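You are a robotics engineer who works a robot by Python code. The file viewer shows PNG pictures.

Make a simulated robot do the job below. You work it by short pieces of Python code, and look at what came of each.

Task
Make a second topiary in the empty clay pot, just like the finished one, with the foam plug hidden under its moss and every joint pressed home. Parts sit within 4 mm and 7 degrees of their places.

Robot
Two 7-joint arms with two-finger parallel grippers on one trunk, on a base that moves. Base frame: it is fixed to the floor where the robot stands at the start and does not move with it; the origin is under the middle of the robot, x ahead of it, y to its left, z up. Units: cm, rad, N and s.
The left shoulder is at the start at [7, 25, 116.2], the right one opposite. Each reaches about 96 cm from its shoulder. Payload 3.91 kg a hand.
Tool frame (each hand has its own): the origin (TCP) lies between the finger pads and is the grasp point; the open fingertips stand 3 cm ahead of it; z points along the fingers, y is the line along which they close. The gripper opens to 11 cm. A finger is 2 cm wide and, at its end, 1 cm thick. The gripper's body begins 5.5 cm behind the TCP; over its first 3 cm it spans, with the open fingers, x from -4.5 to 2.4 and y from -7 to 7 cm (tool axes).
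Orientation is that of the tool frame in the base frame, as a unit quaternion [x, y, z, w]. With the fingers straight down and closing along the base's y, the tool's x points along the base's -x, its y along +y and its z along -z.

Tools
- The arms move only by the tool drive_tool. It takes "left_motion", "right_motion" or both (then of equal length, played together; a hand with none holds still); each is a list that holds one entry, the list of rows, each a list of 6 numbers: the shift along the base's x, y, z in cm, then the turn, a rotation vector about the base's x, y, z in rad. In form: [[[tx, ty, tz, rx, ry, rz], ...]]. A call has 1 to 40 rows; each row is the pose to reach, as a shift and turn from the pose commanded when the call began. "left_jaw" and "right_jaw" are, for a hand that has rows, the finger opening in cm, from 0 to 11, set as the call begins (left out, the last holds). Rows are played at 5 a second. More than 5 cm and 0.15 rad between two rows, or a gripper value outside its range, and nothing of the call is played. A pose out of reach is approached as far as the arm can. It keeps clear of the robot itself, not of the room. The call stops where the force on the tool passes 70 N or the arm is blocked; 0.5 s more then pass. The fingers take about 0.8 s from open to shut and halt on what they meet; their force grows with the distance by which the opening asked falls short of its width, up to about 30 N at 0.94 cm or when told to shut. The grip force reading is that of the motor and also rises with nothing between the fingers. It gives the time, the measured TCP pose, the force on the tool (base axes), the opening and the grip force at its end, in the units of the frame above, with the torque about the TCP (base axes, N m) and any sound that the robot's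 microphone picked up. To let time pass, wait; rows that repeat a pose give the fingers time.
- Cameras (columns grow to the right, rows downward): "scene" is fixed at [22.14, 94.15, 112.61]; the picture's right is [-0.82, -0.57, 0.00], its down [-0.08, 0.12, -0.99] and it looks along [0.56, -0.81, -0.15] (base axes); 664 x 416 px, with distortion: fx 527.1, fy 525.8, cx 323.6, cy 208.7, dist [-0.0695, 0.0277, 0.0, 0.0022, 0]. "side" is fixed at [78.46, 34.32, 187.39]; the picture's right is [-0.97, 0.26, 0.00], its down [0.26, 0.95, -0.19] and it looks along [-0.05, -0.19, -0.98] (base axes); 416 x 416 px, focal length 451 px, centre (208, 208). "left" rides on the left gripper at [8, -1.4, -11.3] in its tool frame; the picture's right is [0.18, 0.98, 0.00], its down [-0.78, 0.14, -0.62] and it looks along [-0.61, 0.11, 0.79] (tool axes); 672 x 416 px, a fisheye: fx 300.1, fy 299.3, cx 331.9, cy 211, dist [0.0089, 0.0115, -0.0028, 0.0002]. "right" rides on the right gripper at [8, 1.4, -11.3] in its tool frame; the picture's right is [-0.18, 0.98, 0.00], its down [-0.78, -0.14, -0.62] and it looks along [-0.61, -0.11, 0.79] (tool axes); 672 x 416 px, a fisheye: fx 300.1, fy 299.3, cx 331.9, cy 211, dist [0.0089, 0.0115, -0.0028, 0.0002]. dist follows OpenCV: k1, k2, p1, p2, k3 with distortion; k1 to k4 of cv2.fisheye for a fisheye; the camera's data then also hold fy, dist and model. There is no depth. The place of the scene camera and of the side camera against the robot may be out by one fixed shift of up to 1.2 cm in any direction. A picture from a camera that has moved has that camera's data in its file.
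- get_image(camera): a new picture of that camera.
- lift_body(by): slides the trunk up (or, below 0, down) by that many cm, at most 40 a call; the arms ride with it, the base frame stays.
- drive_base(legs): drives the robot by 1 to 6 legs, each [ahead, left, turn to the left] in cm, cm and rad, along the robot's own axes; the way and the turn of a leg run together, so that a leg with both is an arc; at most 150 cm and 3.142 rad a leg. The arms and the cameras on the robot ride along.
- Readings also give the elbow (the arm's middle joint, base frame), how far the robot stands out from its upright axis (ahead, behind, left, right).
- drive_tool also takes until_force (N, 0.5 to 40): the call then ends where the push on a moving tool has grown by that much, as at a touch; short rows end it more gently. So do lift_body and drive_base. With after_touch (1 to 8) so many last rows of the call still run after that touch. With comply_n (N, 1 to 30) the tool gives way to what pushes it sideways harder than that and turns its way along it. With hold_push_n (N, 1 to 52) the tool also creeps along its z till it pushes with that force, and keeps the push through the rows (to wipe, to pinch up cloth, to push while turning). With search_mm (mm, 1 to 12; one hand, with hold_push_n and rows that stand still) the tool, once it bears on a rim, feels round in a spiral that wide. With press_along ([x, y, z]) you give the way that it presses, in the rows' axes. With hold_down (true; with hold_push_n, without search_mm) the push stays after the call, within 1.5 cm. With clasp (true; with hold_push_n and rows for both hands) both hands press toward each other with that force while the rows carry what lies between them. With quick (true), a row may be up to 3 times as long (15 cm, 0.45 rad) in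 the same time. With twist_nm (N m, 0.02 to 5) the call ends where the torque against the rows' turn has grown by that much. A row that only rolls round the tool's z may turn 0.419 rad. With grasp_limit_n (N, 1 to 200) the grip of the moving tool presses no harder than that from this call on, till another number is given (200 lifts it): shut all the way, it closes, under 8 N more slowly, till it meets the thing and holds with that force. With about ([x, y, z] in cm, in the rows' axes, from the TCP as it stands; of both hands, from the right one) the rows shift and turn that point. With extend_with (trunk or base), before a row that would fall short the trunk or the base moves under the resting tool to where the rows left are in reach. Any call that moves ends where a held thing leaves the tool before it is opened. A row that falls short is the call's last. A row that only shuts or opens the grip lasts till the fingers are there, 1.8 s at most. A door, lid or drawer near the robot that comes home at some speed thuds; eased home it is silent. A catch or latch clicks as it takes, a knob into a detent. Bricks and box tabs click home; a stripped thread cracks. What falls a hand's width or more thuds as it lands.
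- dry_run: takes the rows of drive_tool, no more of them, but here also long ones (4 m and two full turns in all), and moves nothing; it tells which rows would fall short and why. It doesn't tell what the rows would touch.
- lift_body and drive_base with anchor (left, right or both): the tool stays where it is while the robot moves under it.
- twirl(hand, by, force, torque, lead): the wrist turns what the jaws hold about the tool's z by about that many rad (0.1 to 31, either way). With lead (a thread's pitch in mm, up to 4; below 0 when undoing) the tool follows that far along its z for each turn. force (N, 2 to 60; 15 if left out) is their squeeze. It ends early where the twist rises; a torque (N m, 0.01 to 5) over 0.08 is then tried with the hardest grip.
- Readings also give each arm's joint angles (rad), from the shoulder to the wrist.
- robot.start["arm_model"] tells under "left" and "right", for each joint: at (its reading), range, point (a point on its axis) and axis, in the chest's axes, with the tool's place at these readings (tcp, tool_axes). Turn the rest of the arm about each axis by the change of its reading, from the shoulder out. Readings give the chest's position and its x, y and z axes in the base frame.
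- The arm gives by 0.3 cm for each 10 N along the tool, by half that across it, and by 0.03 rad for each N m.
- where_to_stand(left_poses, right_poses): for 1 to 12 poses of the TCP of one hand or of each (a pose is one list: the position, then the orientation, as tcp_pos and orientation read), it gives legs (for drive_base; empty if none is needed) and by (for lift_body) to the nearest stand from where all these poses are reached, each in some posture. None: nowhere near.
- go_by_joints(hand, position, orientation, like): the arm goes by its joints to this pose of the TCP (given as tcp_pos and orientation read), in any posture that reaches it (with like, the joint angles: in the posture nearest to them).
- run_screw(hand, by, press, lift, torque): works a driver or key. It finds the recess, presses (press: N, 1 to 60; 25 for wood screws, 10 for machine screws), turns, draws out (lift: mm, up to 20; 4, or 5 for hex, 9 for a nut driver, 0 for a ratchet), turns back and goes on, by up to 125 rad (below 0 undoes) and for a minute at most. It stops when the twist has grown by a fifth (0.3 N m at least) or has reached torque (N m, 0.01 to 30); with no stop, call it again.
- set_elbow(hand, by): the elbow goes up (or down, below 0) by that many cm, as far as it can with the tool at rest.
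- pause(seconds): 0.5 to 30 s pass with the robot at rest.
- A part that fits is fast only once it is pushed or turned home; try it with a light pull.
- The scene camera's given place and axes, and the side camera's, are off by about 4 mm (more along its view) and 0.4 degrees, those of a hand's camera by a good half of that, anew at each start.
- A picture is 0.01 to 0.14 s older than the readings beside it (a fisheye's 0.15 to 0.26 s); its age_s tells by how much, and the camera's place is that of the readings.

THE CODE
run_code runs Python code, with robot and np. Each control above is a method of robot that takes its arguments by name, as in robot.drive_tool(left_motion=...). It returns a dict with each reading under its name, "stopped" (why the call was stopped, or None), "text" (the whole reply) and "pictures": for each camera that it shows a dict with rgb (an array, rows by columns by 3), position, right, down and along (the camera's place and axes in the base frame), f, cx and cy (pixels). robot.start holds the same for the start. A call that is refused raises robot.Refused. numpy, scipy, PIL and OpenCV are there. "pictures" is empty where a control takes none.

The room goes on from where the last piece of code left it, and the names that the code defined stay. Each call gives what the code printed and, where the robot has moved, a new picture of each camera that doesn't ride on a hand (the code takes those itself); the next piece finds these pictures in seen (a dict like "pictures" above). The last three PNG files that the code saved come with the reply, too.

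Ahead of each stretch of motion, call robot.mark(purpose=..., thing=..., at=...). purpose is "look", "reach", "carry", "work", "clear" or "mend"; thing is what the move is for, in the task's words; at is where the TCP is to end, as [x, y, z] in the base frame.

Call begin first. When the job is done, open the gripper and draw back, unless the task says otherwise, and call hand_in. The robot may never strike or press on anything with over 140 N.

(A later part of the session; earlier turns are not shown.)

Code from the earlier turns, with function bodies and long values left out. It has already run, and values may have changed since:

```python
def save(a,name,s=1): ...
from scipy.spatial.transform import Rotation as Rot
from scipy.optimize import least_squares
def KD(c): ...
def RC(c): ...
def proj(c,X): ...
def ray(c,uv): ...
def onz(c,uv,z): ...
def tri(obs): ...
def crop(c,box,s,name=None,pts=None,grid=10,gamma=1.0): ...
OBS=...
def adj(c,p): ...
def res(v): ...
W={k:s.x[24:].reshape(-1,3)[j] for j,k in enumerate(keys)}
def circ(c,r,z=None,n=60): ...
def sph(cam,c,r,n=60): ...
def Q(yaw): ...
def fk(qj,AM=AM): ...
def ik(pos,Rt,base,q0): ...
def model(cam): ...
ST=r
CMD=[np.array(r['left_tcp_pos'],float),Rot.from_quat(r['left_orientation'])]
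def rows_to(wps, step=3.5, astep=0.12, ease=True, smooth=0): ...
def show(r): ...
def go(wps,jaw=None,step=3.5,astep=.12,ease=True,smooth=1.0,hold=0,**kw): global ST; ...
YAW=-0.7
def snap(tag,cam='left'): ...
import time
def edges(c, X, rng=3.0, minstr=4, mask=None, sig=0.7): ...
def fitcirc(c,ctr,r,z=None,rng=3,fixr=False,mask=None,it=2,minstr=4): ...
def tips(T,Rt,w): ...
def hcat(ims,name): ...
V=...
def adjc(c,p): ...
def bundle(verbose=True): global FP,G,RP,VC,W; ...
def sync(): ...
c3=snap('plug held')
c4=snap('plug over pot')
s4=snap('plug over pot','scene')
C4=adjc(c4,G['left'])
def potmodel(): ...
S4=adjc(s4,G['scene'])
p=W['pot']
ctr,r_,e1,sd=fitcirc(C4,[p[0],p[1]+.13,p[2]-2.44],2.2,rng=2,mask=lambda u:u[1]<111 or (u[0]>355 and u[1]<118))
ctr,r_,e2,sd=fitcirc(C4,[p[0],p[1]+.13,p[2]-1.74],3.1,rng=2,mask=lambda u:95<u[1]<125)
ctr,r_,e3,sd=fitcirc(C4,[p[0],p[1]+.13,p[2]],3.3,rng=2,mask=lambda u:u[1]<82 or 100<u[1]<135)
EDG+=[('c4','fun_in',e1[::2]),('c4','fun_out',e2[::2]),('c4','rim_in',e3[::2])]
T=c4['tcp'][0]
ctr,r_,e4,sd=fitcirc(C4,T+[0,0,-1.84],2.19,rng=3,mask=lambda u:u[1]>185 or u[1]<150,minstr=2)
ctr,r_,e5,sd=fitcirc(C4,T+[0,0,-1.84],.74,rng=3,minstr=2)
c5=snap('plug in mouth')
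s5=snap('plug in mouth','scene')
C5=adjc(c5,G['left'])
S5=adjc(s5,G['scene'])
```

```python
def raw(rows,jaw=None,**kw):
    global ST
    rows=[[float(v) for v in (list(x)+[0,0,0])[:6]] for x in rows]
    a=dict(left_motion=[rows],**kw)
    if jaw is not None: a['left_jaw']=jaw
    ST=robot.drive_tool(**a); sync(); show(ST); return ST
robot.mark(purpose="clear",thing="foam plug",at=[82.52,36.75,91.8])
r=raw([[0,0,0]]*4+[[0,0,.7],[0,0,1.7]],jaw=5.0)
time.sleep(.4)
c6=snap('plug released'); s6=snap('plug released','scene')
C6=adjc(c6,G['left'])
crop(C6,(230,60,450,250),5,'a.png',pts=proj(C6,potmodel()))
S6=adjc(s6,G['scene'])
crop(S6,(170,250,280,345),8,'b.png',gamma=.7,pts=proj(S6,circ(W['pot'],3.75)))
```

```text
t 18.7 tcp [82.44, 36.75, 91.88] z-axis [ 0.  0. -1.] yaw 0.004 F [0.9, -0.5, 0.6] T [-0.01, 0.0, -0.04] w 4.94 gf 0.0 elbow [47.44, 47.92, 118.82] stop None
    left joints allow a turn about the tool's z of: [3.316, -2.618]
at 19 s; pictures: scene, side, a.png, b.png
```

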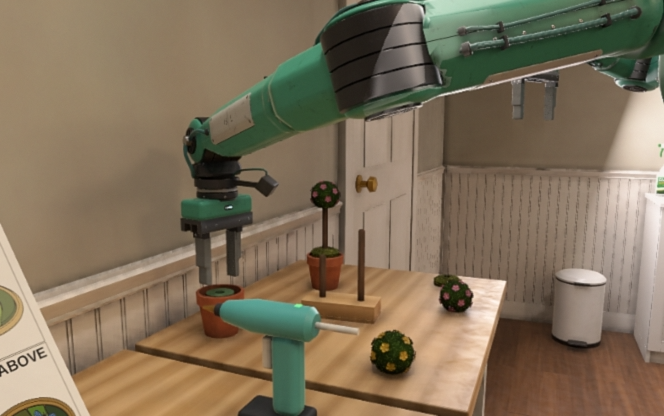

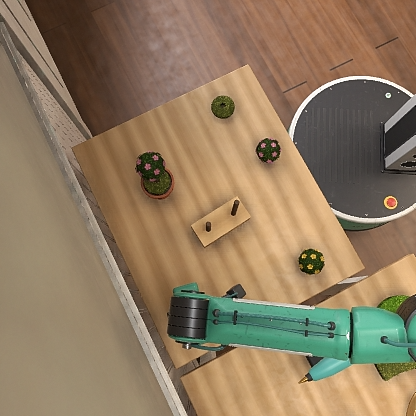

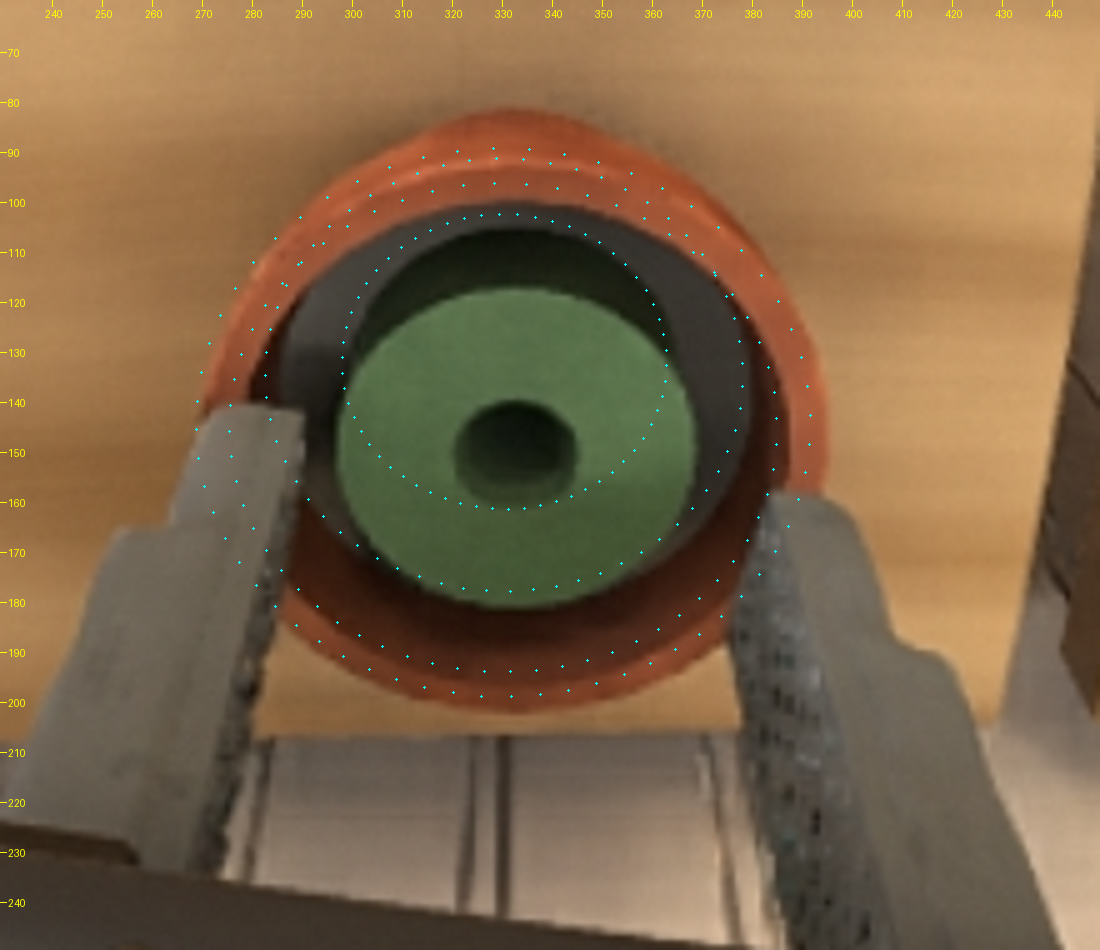

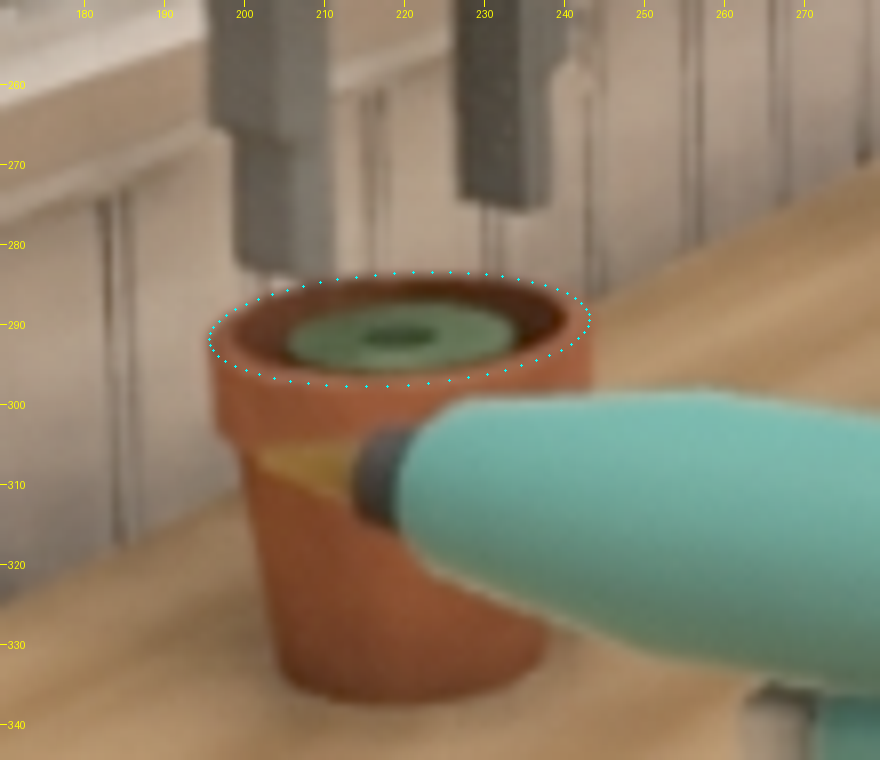

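```python
robot.mark(purpose="work",thing="foam plug",at=[82.55,36.78,89.3])
r=raw([[.05,.02,-.3],[.1,.03,-.6],[.1,.03,-.9],[.1,.03,-1.3],[.1,.03,-1.6],[.1,.03,-1.85]]+[[.1,.03,-1.85-.12*i] for i in range(1,9)],jaw=1.6,until_force=2.5)
r=raw([[0,0,0]]*8,hold_push_n=28)
time.sleep(.4)
c7=snap('plug pressed'); s7=snap('plug pressed','scene')
C7=adjc(c7,G['left'])
crop(C7,(230,60,450,250),5,'a.png',pts=proj(C7,potmodel()),gamma=.7)
S7=adjc(s7,G['scene'])
crop(S7,(170,250,280,345),8,'b.png',gamma=.7,pts=proj(S7,circ(W['pot'],3.75)))
```

```text
t 21.2 tcp [82.71, 36.71, 89.7] z-axis [ 0.  0. -1.] yaw 0.004 F [0.1, 0.5, 1.3] T [0.03, -0.02, -0.02] w 1.58 gf 0.0 elbow [47.7, 47.32, 118.53] stop stopped in row 10 (left hand): the force on the tool changed by as much as was asked; the commanded pose now lies on the row's line, as far along as the tool got
    left joints allow a turn about the tool's z of: [3.316, -2.618]
    stopped in row 10 (left hand): the force on the tool changed by as much as was asked; the commanded pose now lies on the row's line, as far along as the tool got
t 23.1 tcp [82.62, 36.78, 89.62] z-axis [ 0.002  0.002 -1.   ] yaw 0.004 F [-1.8, 3.3, 27.5] T [0.07, 0.2, -0.05] w 1.54 gf 0.1 elbow [48.3, 46.96, 118.48] stop None
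    left_mean force: [-2.43, 2.2, 23.0]
    right_mean force: [-0.04, 0.01, -0.04]
    left joints allow a turn about the tool's z of: [3.316, -2.618]
    heard: snap
at 23 s; pictures: scene, side, a.png, b.png
```

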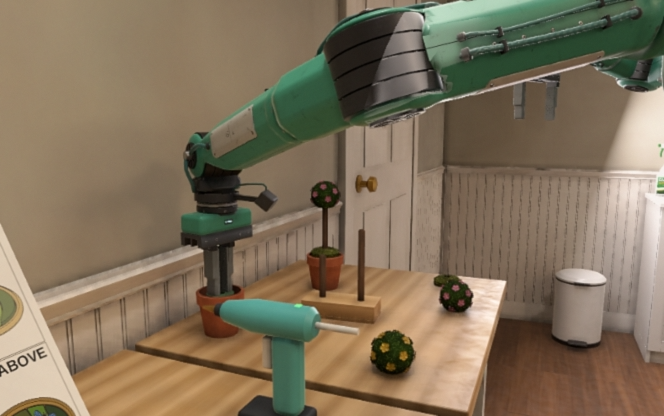

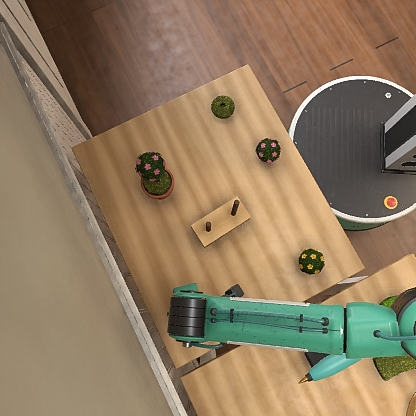

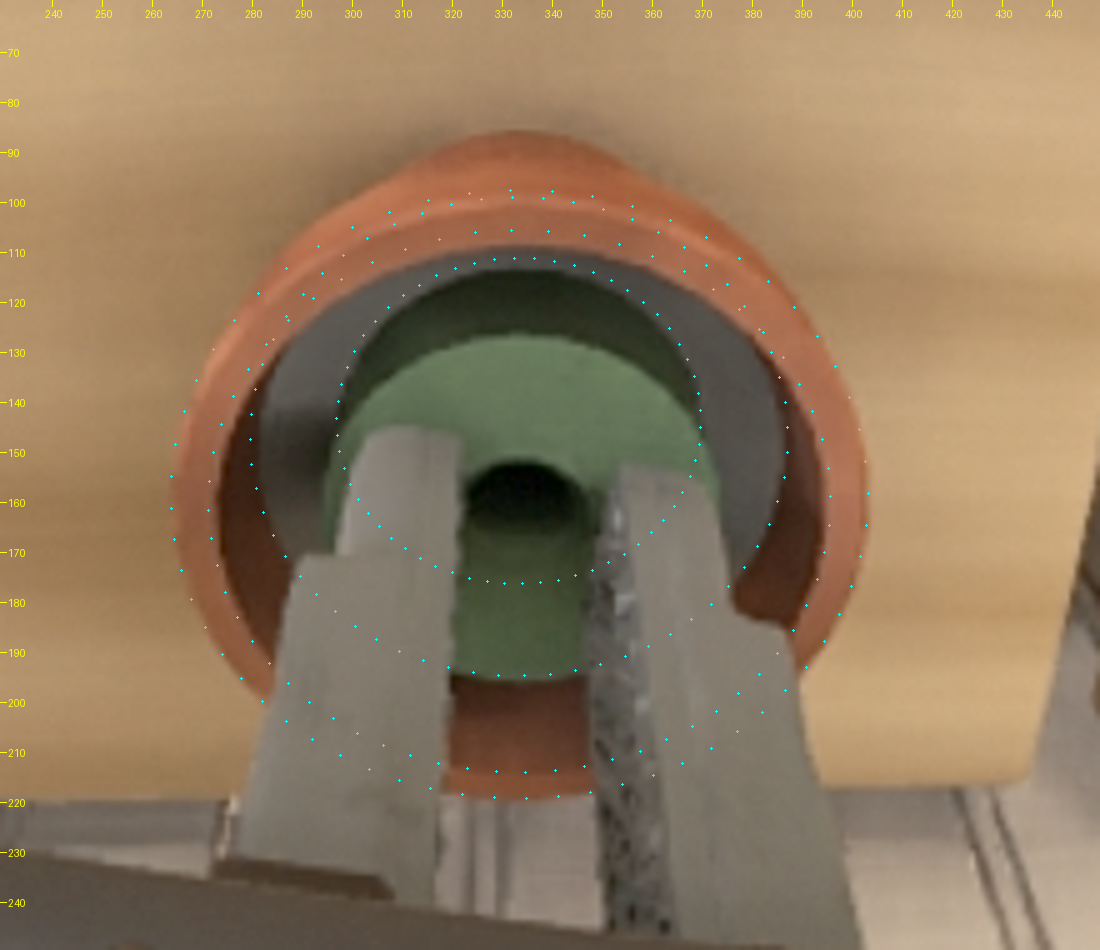

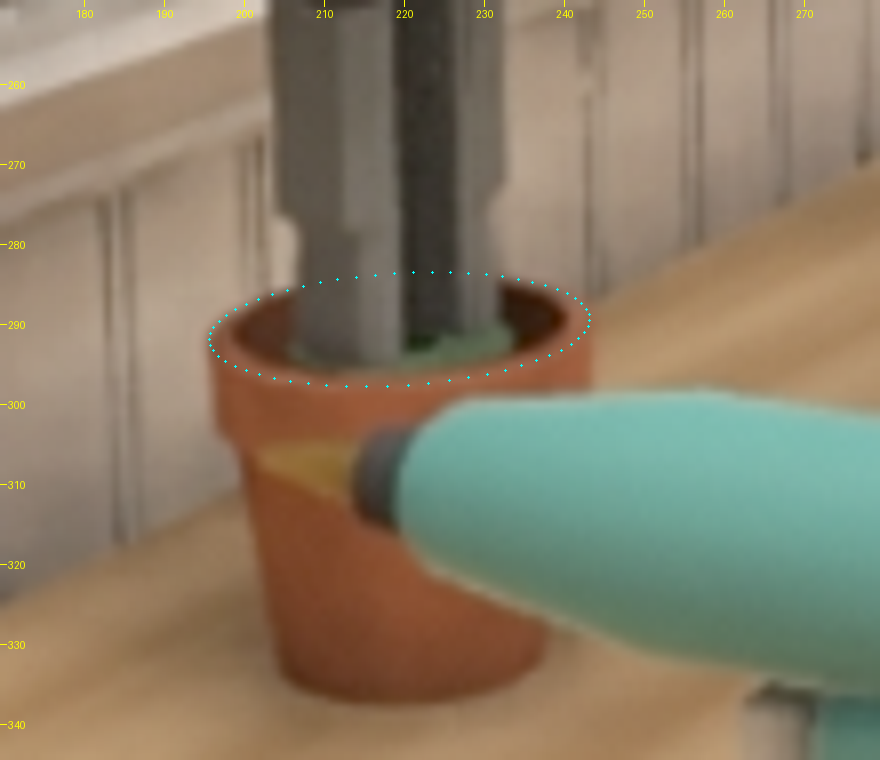

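```python
sync(); CMD[0]=CMD[0]-[0,0,0.8]
wps=[([82.55,36.75,95],Q(0)),([76,28,104],Q(0)),([65,0,103],Q(0)),([62.93,-10.07,96],Q(0)),([62.93,-10.07,89.5],Q(0))]
rows=rows_to(wps,step=4,smooth=1.5);print(len(rows),np.linalg.norm(np.diff(np.array(rows)[:,:3],axis=0),axis=1).max())
d=robot.dry_run(left_motion=[rows])['text'];print(d)
if 'every row' in d:
    robot.mark(purpose="reach",thing="moss",at=[62.93,-10.07,83.2])
    # leave the pot before the fingers open
    r=raw([[0,0,.8],[0,0,2.2]])
    r=go(wps,jaw=8.0,step=4,smooth=1.5,hold=1)
    time.sleep(.4)
    c8=snap('premoss'); s8=snap('premoss','scene')
    C8=adjc(c8,G['left'])
    m=W['mosshole']
    crop(C8,(260,70,410,200),8,'a.png',pts=proj(C8,np.vstack([circ(m,2.9,79.9),circ(m,2.9,80.7),circ(m,.7,n=20)])),gamma=.7)
    S8=adjc(s8,G['scene'])
    crop(S8,(400,230,500,320),8,'b.png',gamma=.7)
```

```text
23 3.8442923266735214
every row is in reach
t 24.5 tcp [82.61, 36.85, 90.37] z-axis [ 0.  0. -1.] yaw 0.004 F [-0.1, 0.5, -0.8] T [0.01, -0.05, 0.01] w 1.54 gf 0.1 elbow [47.65, 47.51, 118.92] stop None
    left joints allow a turn about the tool's z of: [3.316, -2.618]
t 30.1 tcp [62.99, -10.07, 89.45] z-axis [-0.002  0.    -1.   ] yaw -0.004 F [-0.4, -0.2, 0.5] T [-0.02, 0.02, -0.02] w 7.98 gf 0.2 elbow [56.68, 26.64, 109.29] stop None
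    left joints allow a turn about the tool's z of: [4.538, -1.92]
at 30 s; pictures: scene, side, a.png, b.png
```

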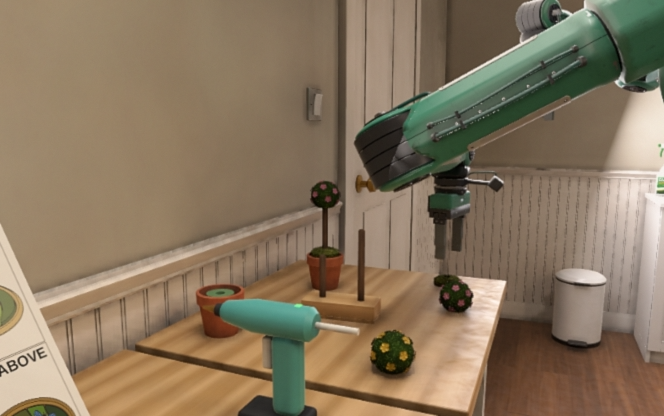

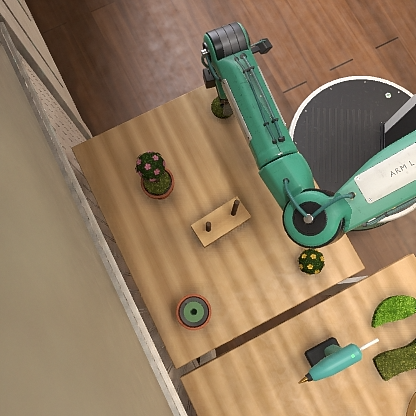

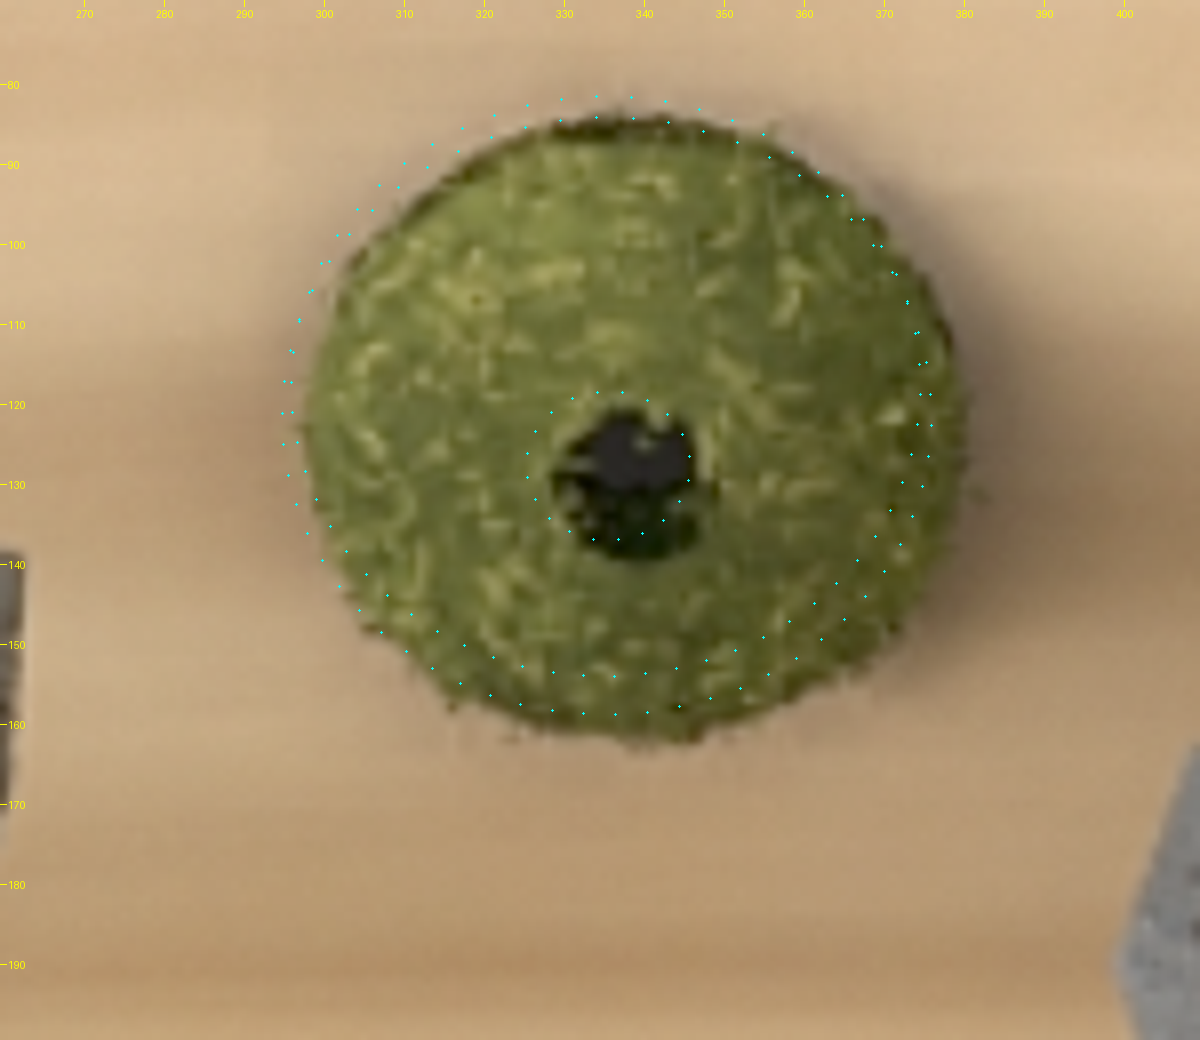

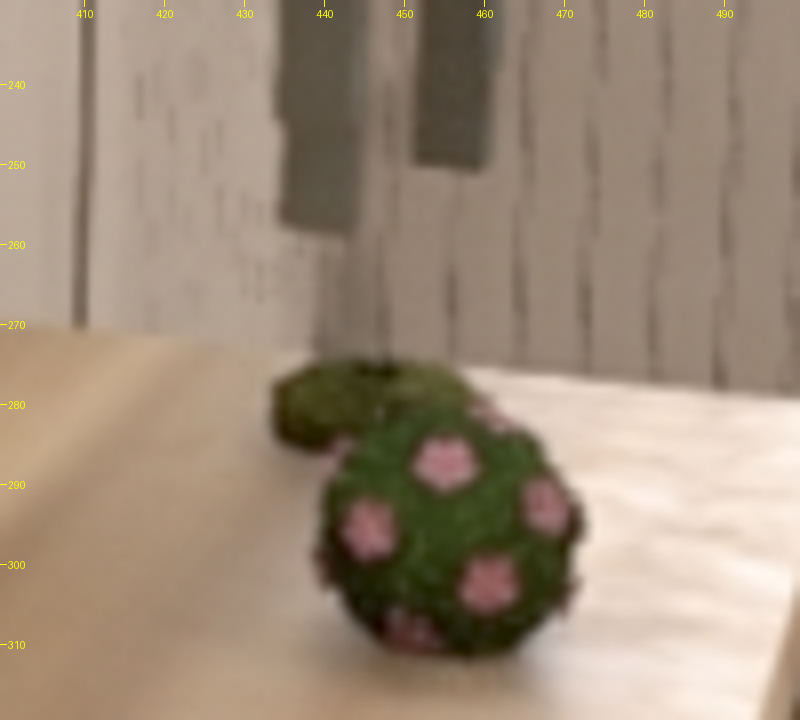

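```python
V['c8']=(c8,'left'); OBS['mosshole']['c8']=(338.6,129.8)
crop(c8,(100,0,330,140),5,'a.png',pts=proj(C8,[W['c1']]))
for z in (81.5,81.7,81.9): print(z,onz(C8,(338.6,129.8),z).round(2))
for z in (80.4,80.7,81.0):
    print(fitcirc(C8,[63.05,-9.85,z],2.9,rng=3)[:2])
T=c8['tcp'][0];Rt=Rot.from_quat(c8['tcp'][1]).as_matrix()
crop(S8,(420,230,480,300),14,'b.png',gamma=.7,pts=proj(S8,np.vstack([tips(T,Rt,7.98),circ([63.0,-9.87,79.95],2.9),circ([63.0,-9.87,81.75],.7,n=10)])))
```

```text
81.5 [63.06 -9.83 81.5 ]
81.7 [62.98 -9.85 81.7 ]
81.9 [62.9  -9.87 81.9 ]
(array([63.14240055, -9.76350086, 80.4       ]), np.float64(3.0612241337941533))
(array([63.035707  , -9.79109462, 80.7       ]), np.float64(3.023127162498923))
(array([62.92484348, -9.81484614, 81.        ]), np.float64(2.9749020679821654))
at 30 s; pictures: a.png, b.png
```

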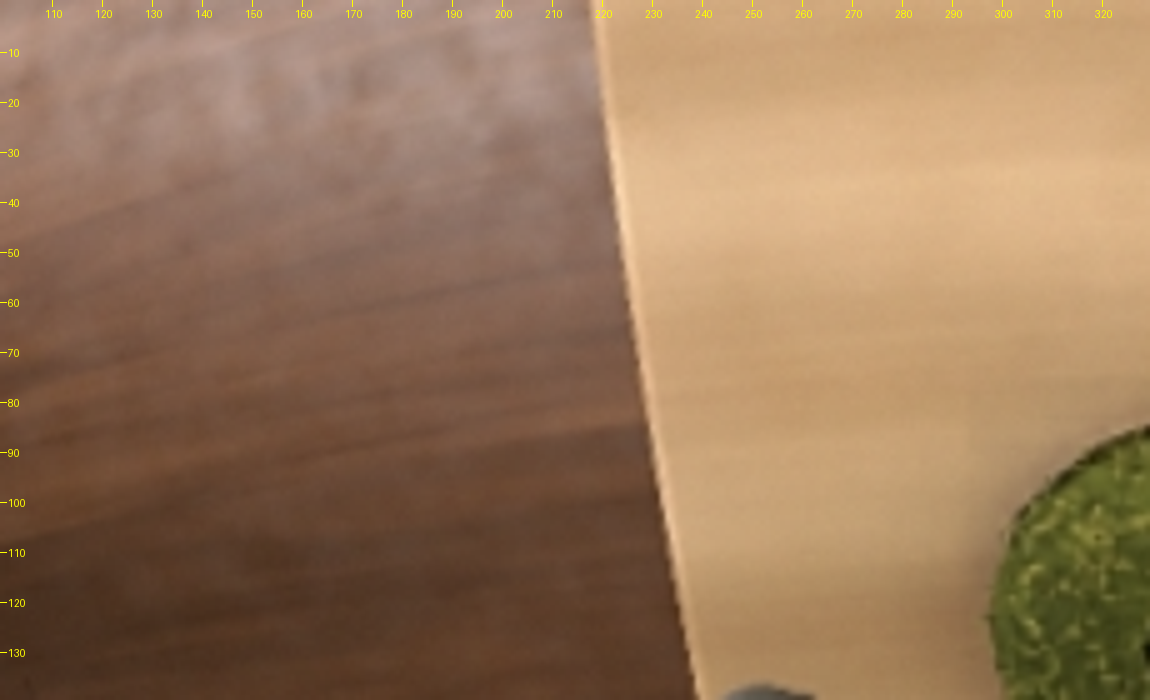

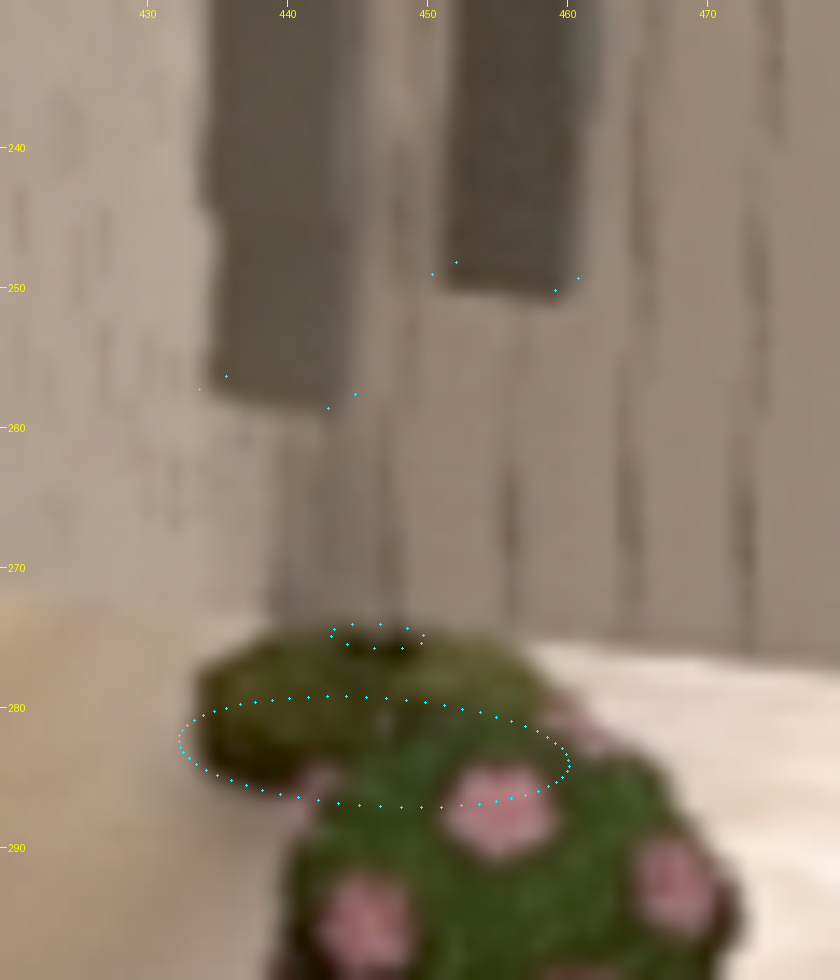

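```python
robot.mark(purpose="reach",thing="moss",at=[62.95,-9.85,83.3])
r=go([([62.92,-9.85,83.33],Q(0))],step=2.2)
r=go([(CMD[0],CMD[1])],jaw=0,grasp_limit_n=12)
time.sleep(.4)
c9=snap('moss held'); s9=snap('moss held','scene')
C9=adjc(c9,G['left']);m=[62.95,-9.85,81.8]
crop(C9,(240,90,430,240),6,'a.png',pts=proj(C9,np.vstack([circ(m,2.9,80),circ(m,2.9,81),circ(m,.7,n=20)])),gamma=.7)
S9=adjc(s9,G['scene'])
crop(S9,(420,240,480,300),12,'b.png',gamma=.7)
```

```text
t 31.4 tcp [62.93, -9.8, 83.23] z-axis [-0.002  0.    -1.   ] yaw -0.006 F [-0.2, 0.9, -0.8] T [-0.03, 0.03, 0.01] w 7.98 gf 0.0 elbow [55.29, 26.2, 107.6] stop None
    left joints allow a turn about the tool's z of: [4.538, -2.443]
t 33.2 tcp [63.04, -9.78, 83.39] z-axis [ 0.002 -0.    -1.   ] yaw -0.004 F [0.1, -0.5, 0.4] T [0.0, -0.02, 0.02] w 5.72 gf 11.1 elbow [55.29, 26.2, 107.6] stop None
    left_mean force: [-0.08, 0.0, -0.01]
    right_mean force: [0.02, 0.25, -0.17]
    left joints allow a turn about the tool's z of: [4.538, -2.443]
at 33 s; pictures: scene, side, a.png, b.png
```

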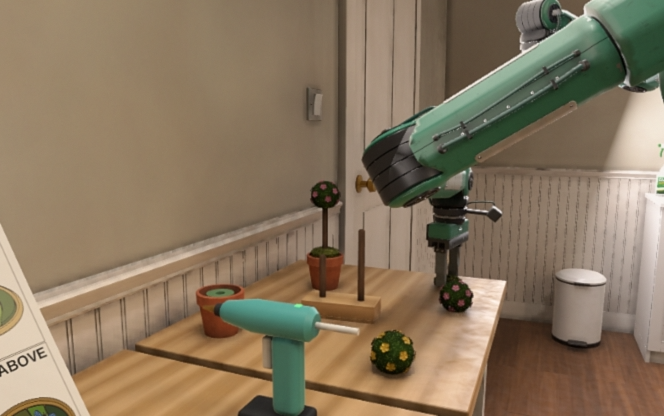

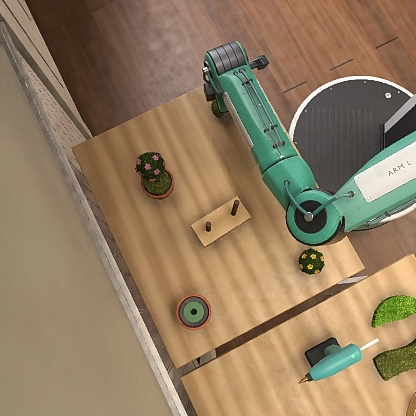

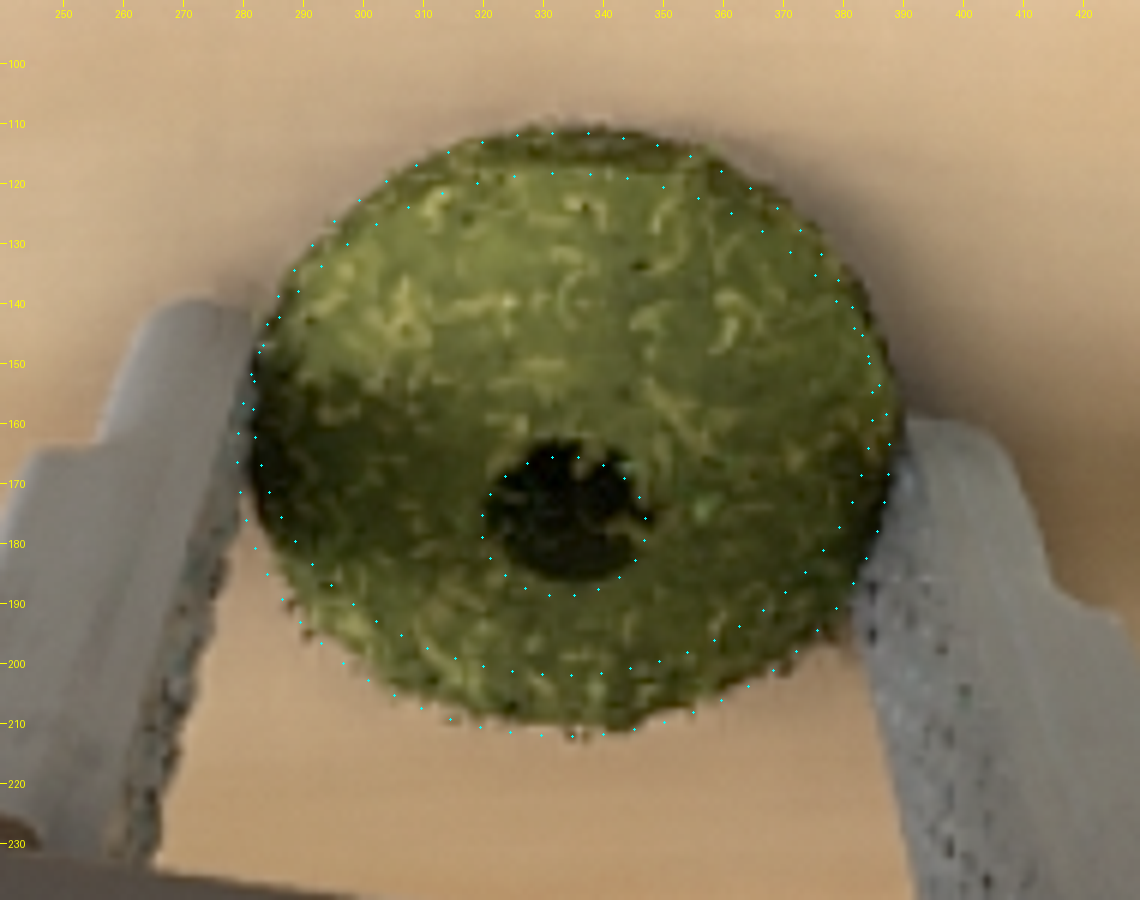

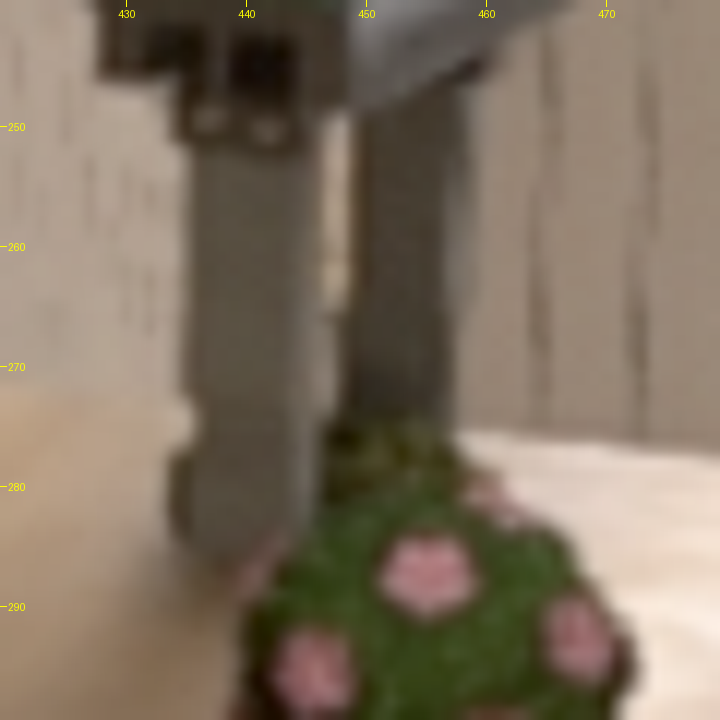

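```python
robot.mark(purpose="carry",thing="moss",at=[82.6,36.8,90.0])
wps=[([63,-9.5,92],Q(0)),([65,0,102.5],Q(0)),([76,28,103.5],Q(0)),([82.56,36.78,97],Q(0)),([82.56,36.78,91.5],Q(0))]
r=go(wps,step=3.8,smooth=1.4,hold=1)
time.sleep(.4)
c10=snap('moss over pot'); s10=snap('moss over pot','scene')
C10=adjc(c10,G['left'])
crop(C10,(240,70,430,240),6,'a.png',pts=proj(C10,potmodel()),gamma=.7)
S10=adjc(s10,G['scene'])
crop(S10,(170,250,280,345),9,'b.png',gamma=.7,pts=proj(S10,circ(W['pot'],3.75)))
```

```text
t 39.4 tcp [82.44, 36.62, 91.57] z-axis [ 0.002 -0.    -1.   ] yaw -0.006 F [0.0, 0.4, 0.7] T [0.02, -0.01, 0.04] w 5.72 gf 11.0 elbow [47.6, 47.78, 119.27] stop None
    left joints allow a turn about the tool's z of: [3.316, -2.618]
at 39 s; pictures: scene, side, a.png, b.png
```

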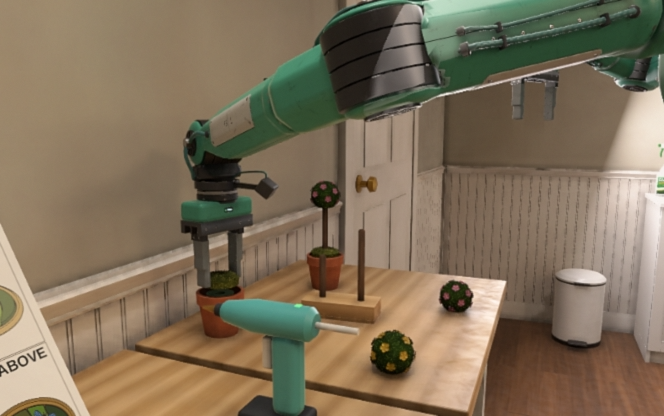

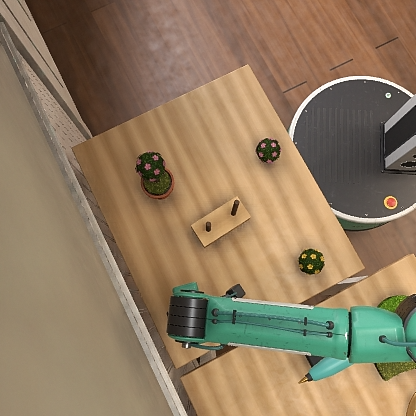

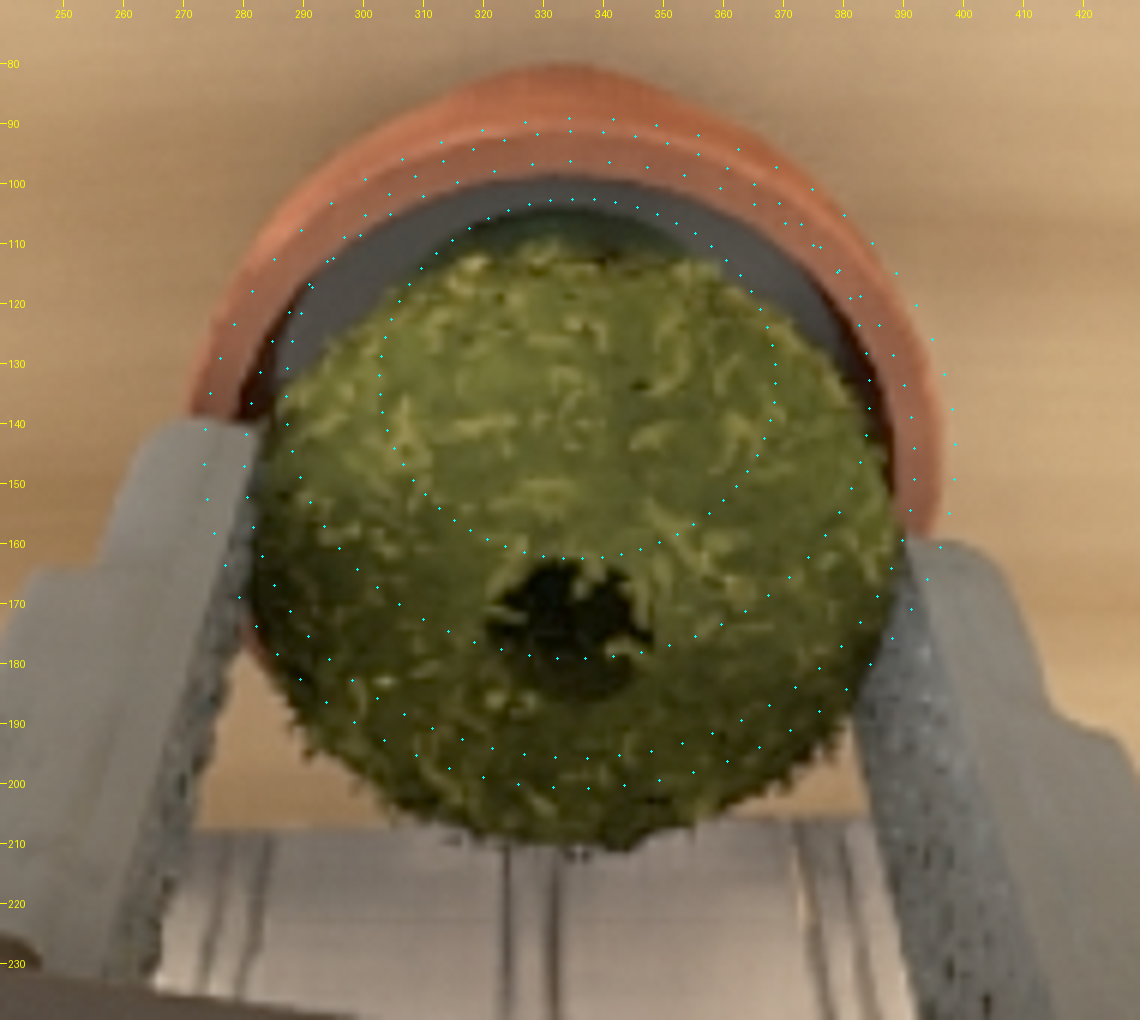

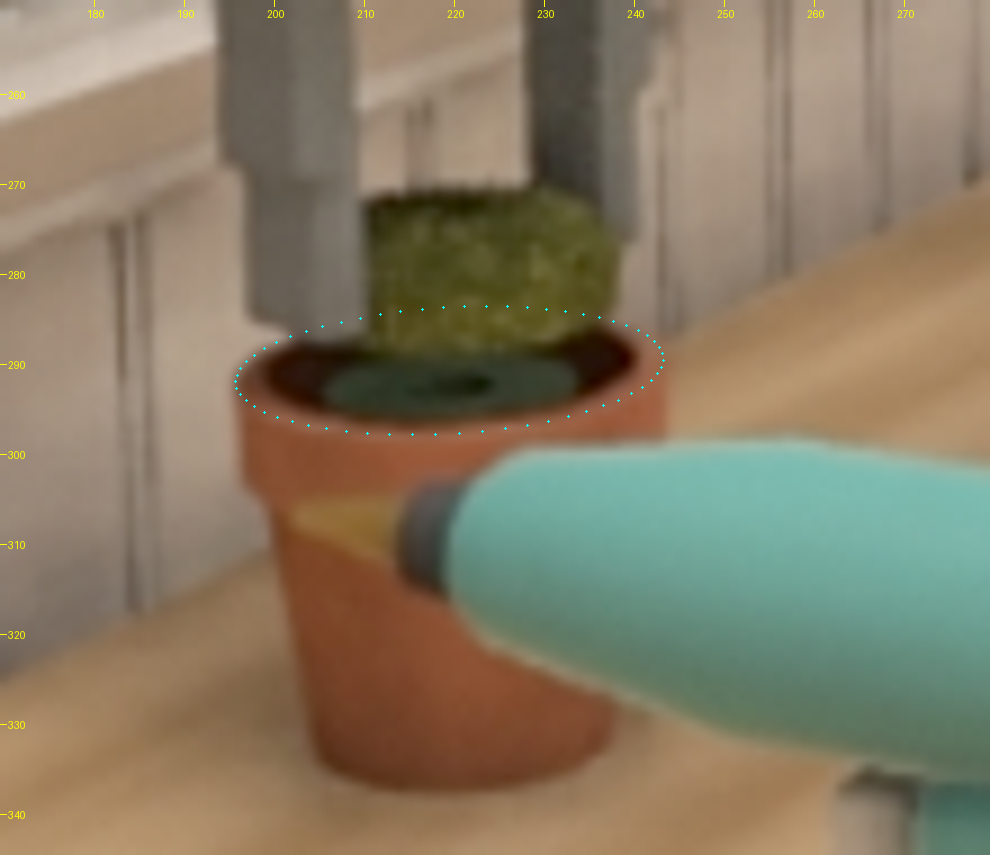

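```python
def potfit(C,mask,guess=(82.58,36.7),rng=3.5):
    out=[]
    for r_,dz,mk in((3.1,-1.71,lambda u:mask(u)),(3.75,0,lambda u:mask(u) and abs(u[0]-333)>50)):
        ctr,rr,e,sd=fitcirc(C,[guess[0],guess[1],87+dz],r_,rng=rng,mask=mk,fixr=True,it=3); out.append(ctr); print('  ring',r_,ctr.round(3),len(e),round(sd,3))
    return out
print('c6'); potfit(C6,lambda u:u[1]<135,(82.68,36.82))
print(fitcirc(C6,[82.68,36.82,86.75],2.2)[:2],fitcirc(C6,[82.68,36.82,86.75],.75)[:2])
print('c10'); potfit(C10,lambda u:u[1]<132,(82.55,36.57))
T=c10['tcp'][0]; print(T)
print('moss hole',onz(C10,(334.3,174.0),T[2]-1.5).round(3))
for z in (2.2,2.5,2.8):
    o=fitcirc(C9,c9['tcp'][0]-[0,0,z],2.95,rng=3,mask=lambda u:u[1]<140 or u[1]>192 or (u[0]>380 and u[1]<158));print(z,(o[0]-c9['tcp'][0]).round(3),o[1])
o=fitcirc(C9,c9['tcp'][0]-[.1,0,3.33],2.92,rng=3,fixr=True,mask=lambda u:u[1]<130);print('bottom edge',(o[0]-c9['tcp'][0]).round(3),o[1])
print('tri hole',tri([(C8,(338.6,129.8)),(C9,(334.3,174.2))]))
```

```text
c6
  ring 3.1 [82.521 36.817 85.29 ] 24 0.039
  ring 3.75 [82.514 36.877 87.   ] 11 0.031
(array([82.73864777, 36.88526243, 86.75      ]), np.float64(2.2234709494898746)) (array([82.73712634, 36.88169157, 86.75      ]), np.float64(0.7590418120960815))
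c10
  ring 3.1 [82.464 36.531 85.29 ] 29 0.048
  ring 3.75 [82.61  36.535 87.   ] 10 0.041
[82.44 36.62 91.57]
moss hole [82.349 36.519 90.07 ]
2.2 [-0.15   0.024 -2.2  ] 2.8856872042514237
2.5 [-1.28e-01  1.00e-03 -2.50e+00] 2.912478777134513
2.8 [ 0.029  0.056 -2.8  ] 2.9810915767660293
bottom edge [-0.178  0.01  -3.33 ] 2.92
tri hole (array([63.3358133 , -9.74716981, 80.81819101]), [array([0.2, 0. ]), array([-0.3, -0. ])])
at 39 s; pictures: none, as the robot has not moved
```

```python
def rimfit(C,mask,guess,rng=2.5):
    ctr,rr,e,sd=fitcirc(C,[guess[0],guess[1],87.0],3.31,rng=rng,mask=mask,it=3); print('  rim free',ctr.round(3),round(rr,3),len(e),round(sd,3))
    s=least_squares(lambda v:np.linalg.norm(onz(C,e,v[2])[:,:2]-v[:2],axis=1)-3.3,ctr,loss='soft_l1',f_scale=.03); print('  rim r=3.3',s.x.round(3))
    return ctr,e
print('c6'); ctr,e6=rimfit(C6,lambda u:u[1]<135 or u[1]>185 or (u[0]>380 and u[1]<155),(82.73,36.88))
print('c7'); ctr,e7=rimfit(C7,lambda u:u[1]<178,(82.6,36.7))
print('c10'); ctr,e10=rimfit(C10,lambda u:u[1]<137 or (u[0]>380 and u[1]<150),(82.64,36.55))
crop(C10,(240,70,430,240),6,'a.png',pts=np.vstack([e10,proj(C10,circ([82.33,36.55,T[2]-2.3],2.9)),proj(C10,circ([82.33,36.55,T[2]-1.5],.72,n=24))]),gamma=.7)
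```

```text
c6
  rim free [82.719 36.872 87.   ] 3.358 62 0.01
  rim r=3.3 [82.577 36.845 87.284]
c7
  rim free [82.611 36.719 87.   ] 3.273 51 0.008
  rim r=3.3 [82.675 36.732 86.887]
c10
  rim free [82.674 36.526 87.   ] 3.339 40 0.007
  rim r=3.3 [82.581 36.509 87.187]
at 39 s; pictures: a.png
```

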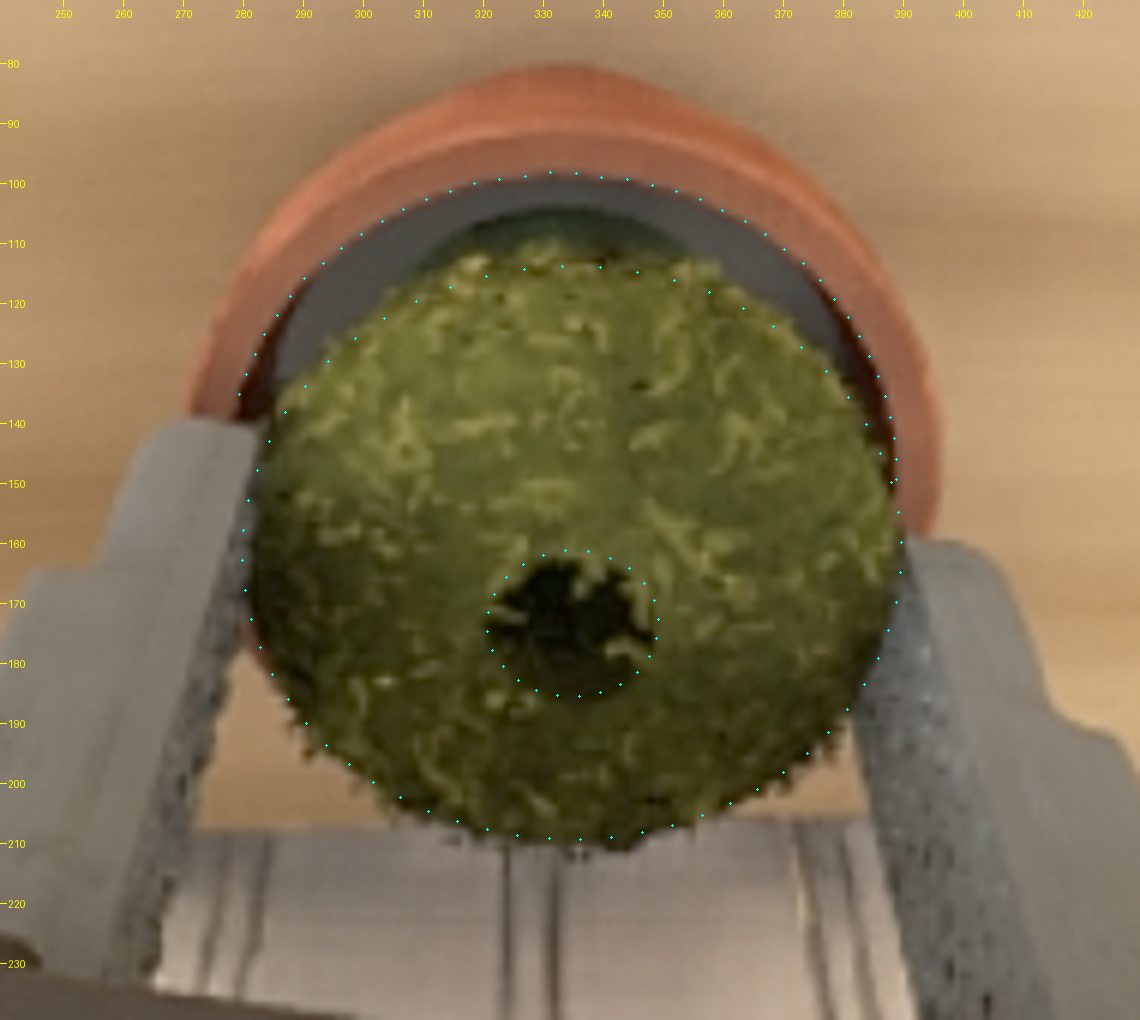

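```python
robot.mark(purpose="carry",thing="moss",at=[82.7,36.65,90.0])
r=raw([[.15,-.02,-.3],[.24,-.03,-.6],[.24,-.03,-.9],[.24,-.03,-1.1],[.24,-.03,-1.25],[.24,-.03,-1.35],[.24,-.03,-1.45],[.24,-.03,-1.55]],until_force=1.5)
time.sleep(.4)
c11=snap('moss down'); s11=snap('moss down','scene')
C11=adjc(c11,G['left']);T=c11['tcp'][0]
ctr,e=rimfit(C11,lambda u:u[1]<137 or (u[0]>380 and u[1]<150),(T[0]-.08,T[1]-.07),rng=3)
print('moss hole',onz(C11,(334.3,174.0),T[2]-1.5).round(3))
crop(C11,(240,70,430,240),6,'a.png',pts=e,gamma=.7)
S11=adjc(s11,G['scene'])
crop(S11,(170,250,280,345),9,'b.png',gamma=.7)
```

```text
t 41.5 tcp [82.77, 36.65, 89.99] z-axis [ 0.002 -0.    -1.   ] yaw -0.004 F [0.7, 0.6, 0.2] T [0.03, 0.0, 0.02] w 5.72 gf 11.7 elbow [47.86, 47.06, 118.48] stop None
    left joints allow a turn about the tool's z of: [3.316, -2.618]
  rim free [82.655 36.795 87.   ] 3.277 36 0.007
  rim r=3.3 [82.708 36.806 86.901]
moss hole [82.665 36.698 88.49 ]
at 42 s; pictures: scene, side, a.png, b.png
```

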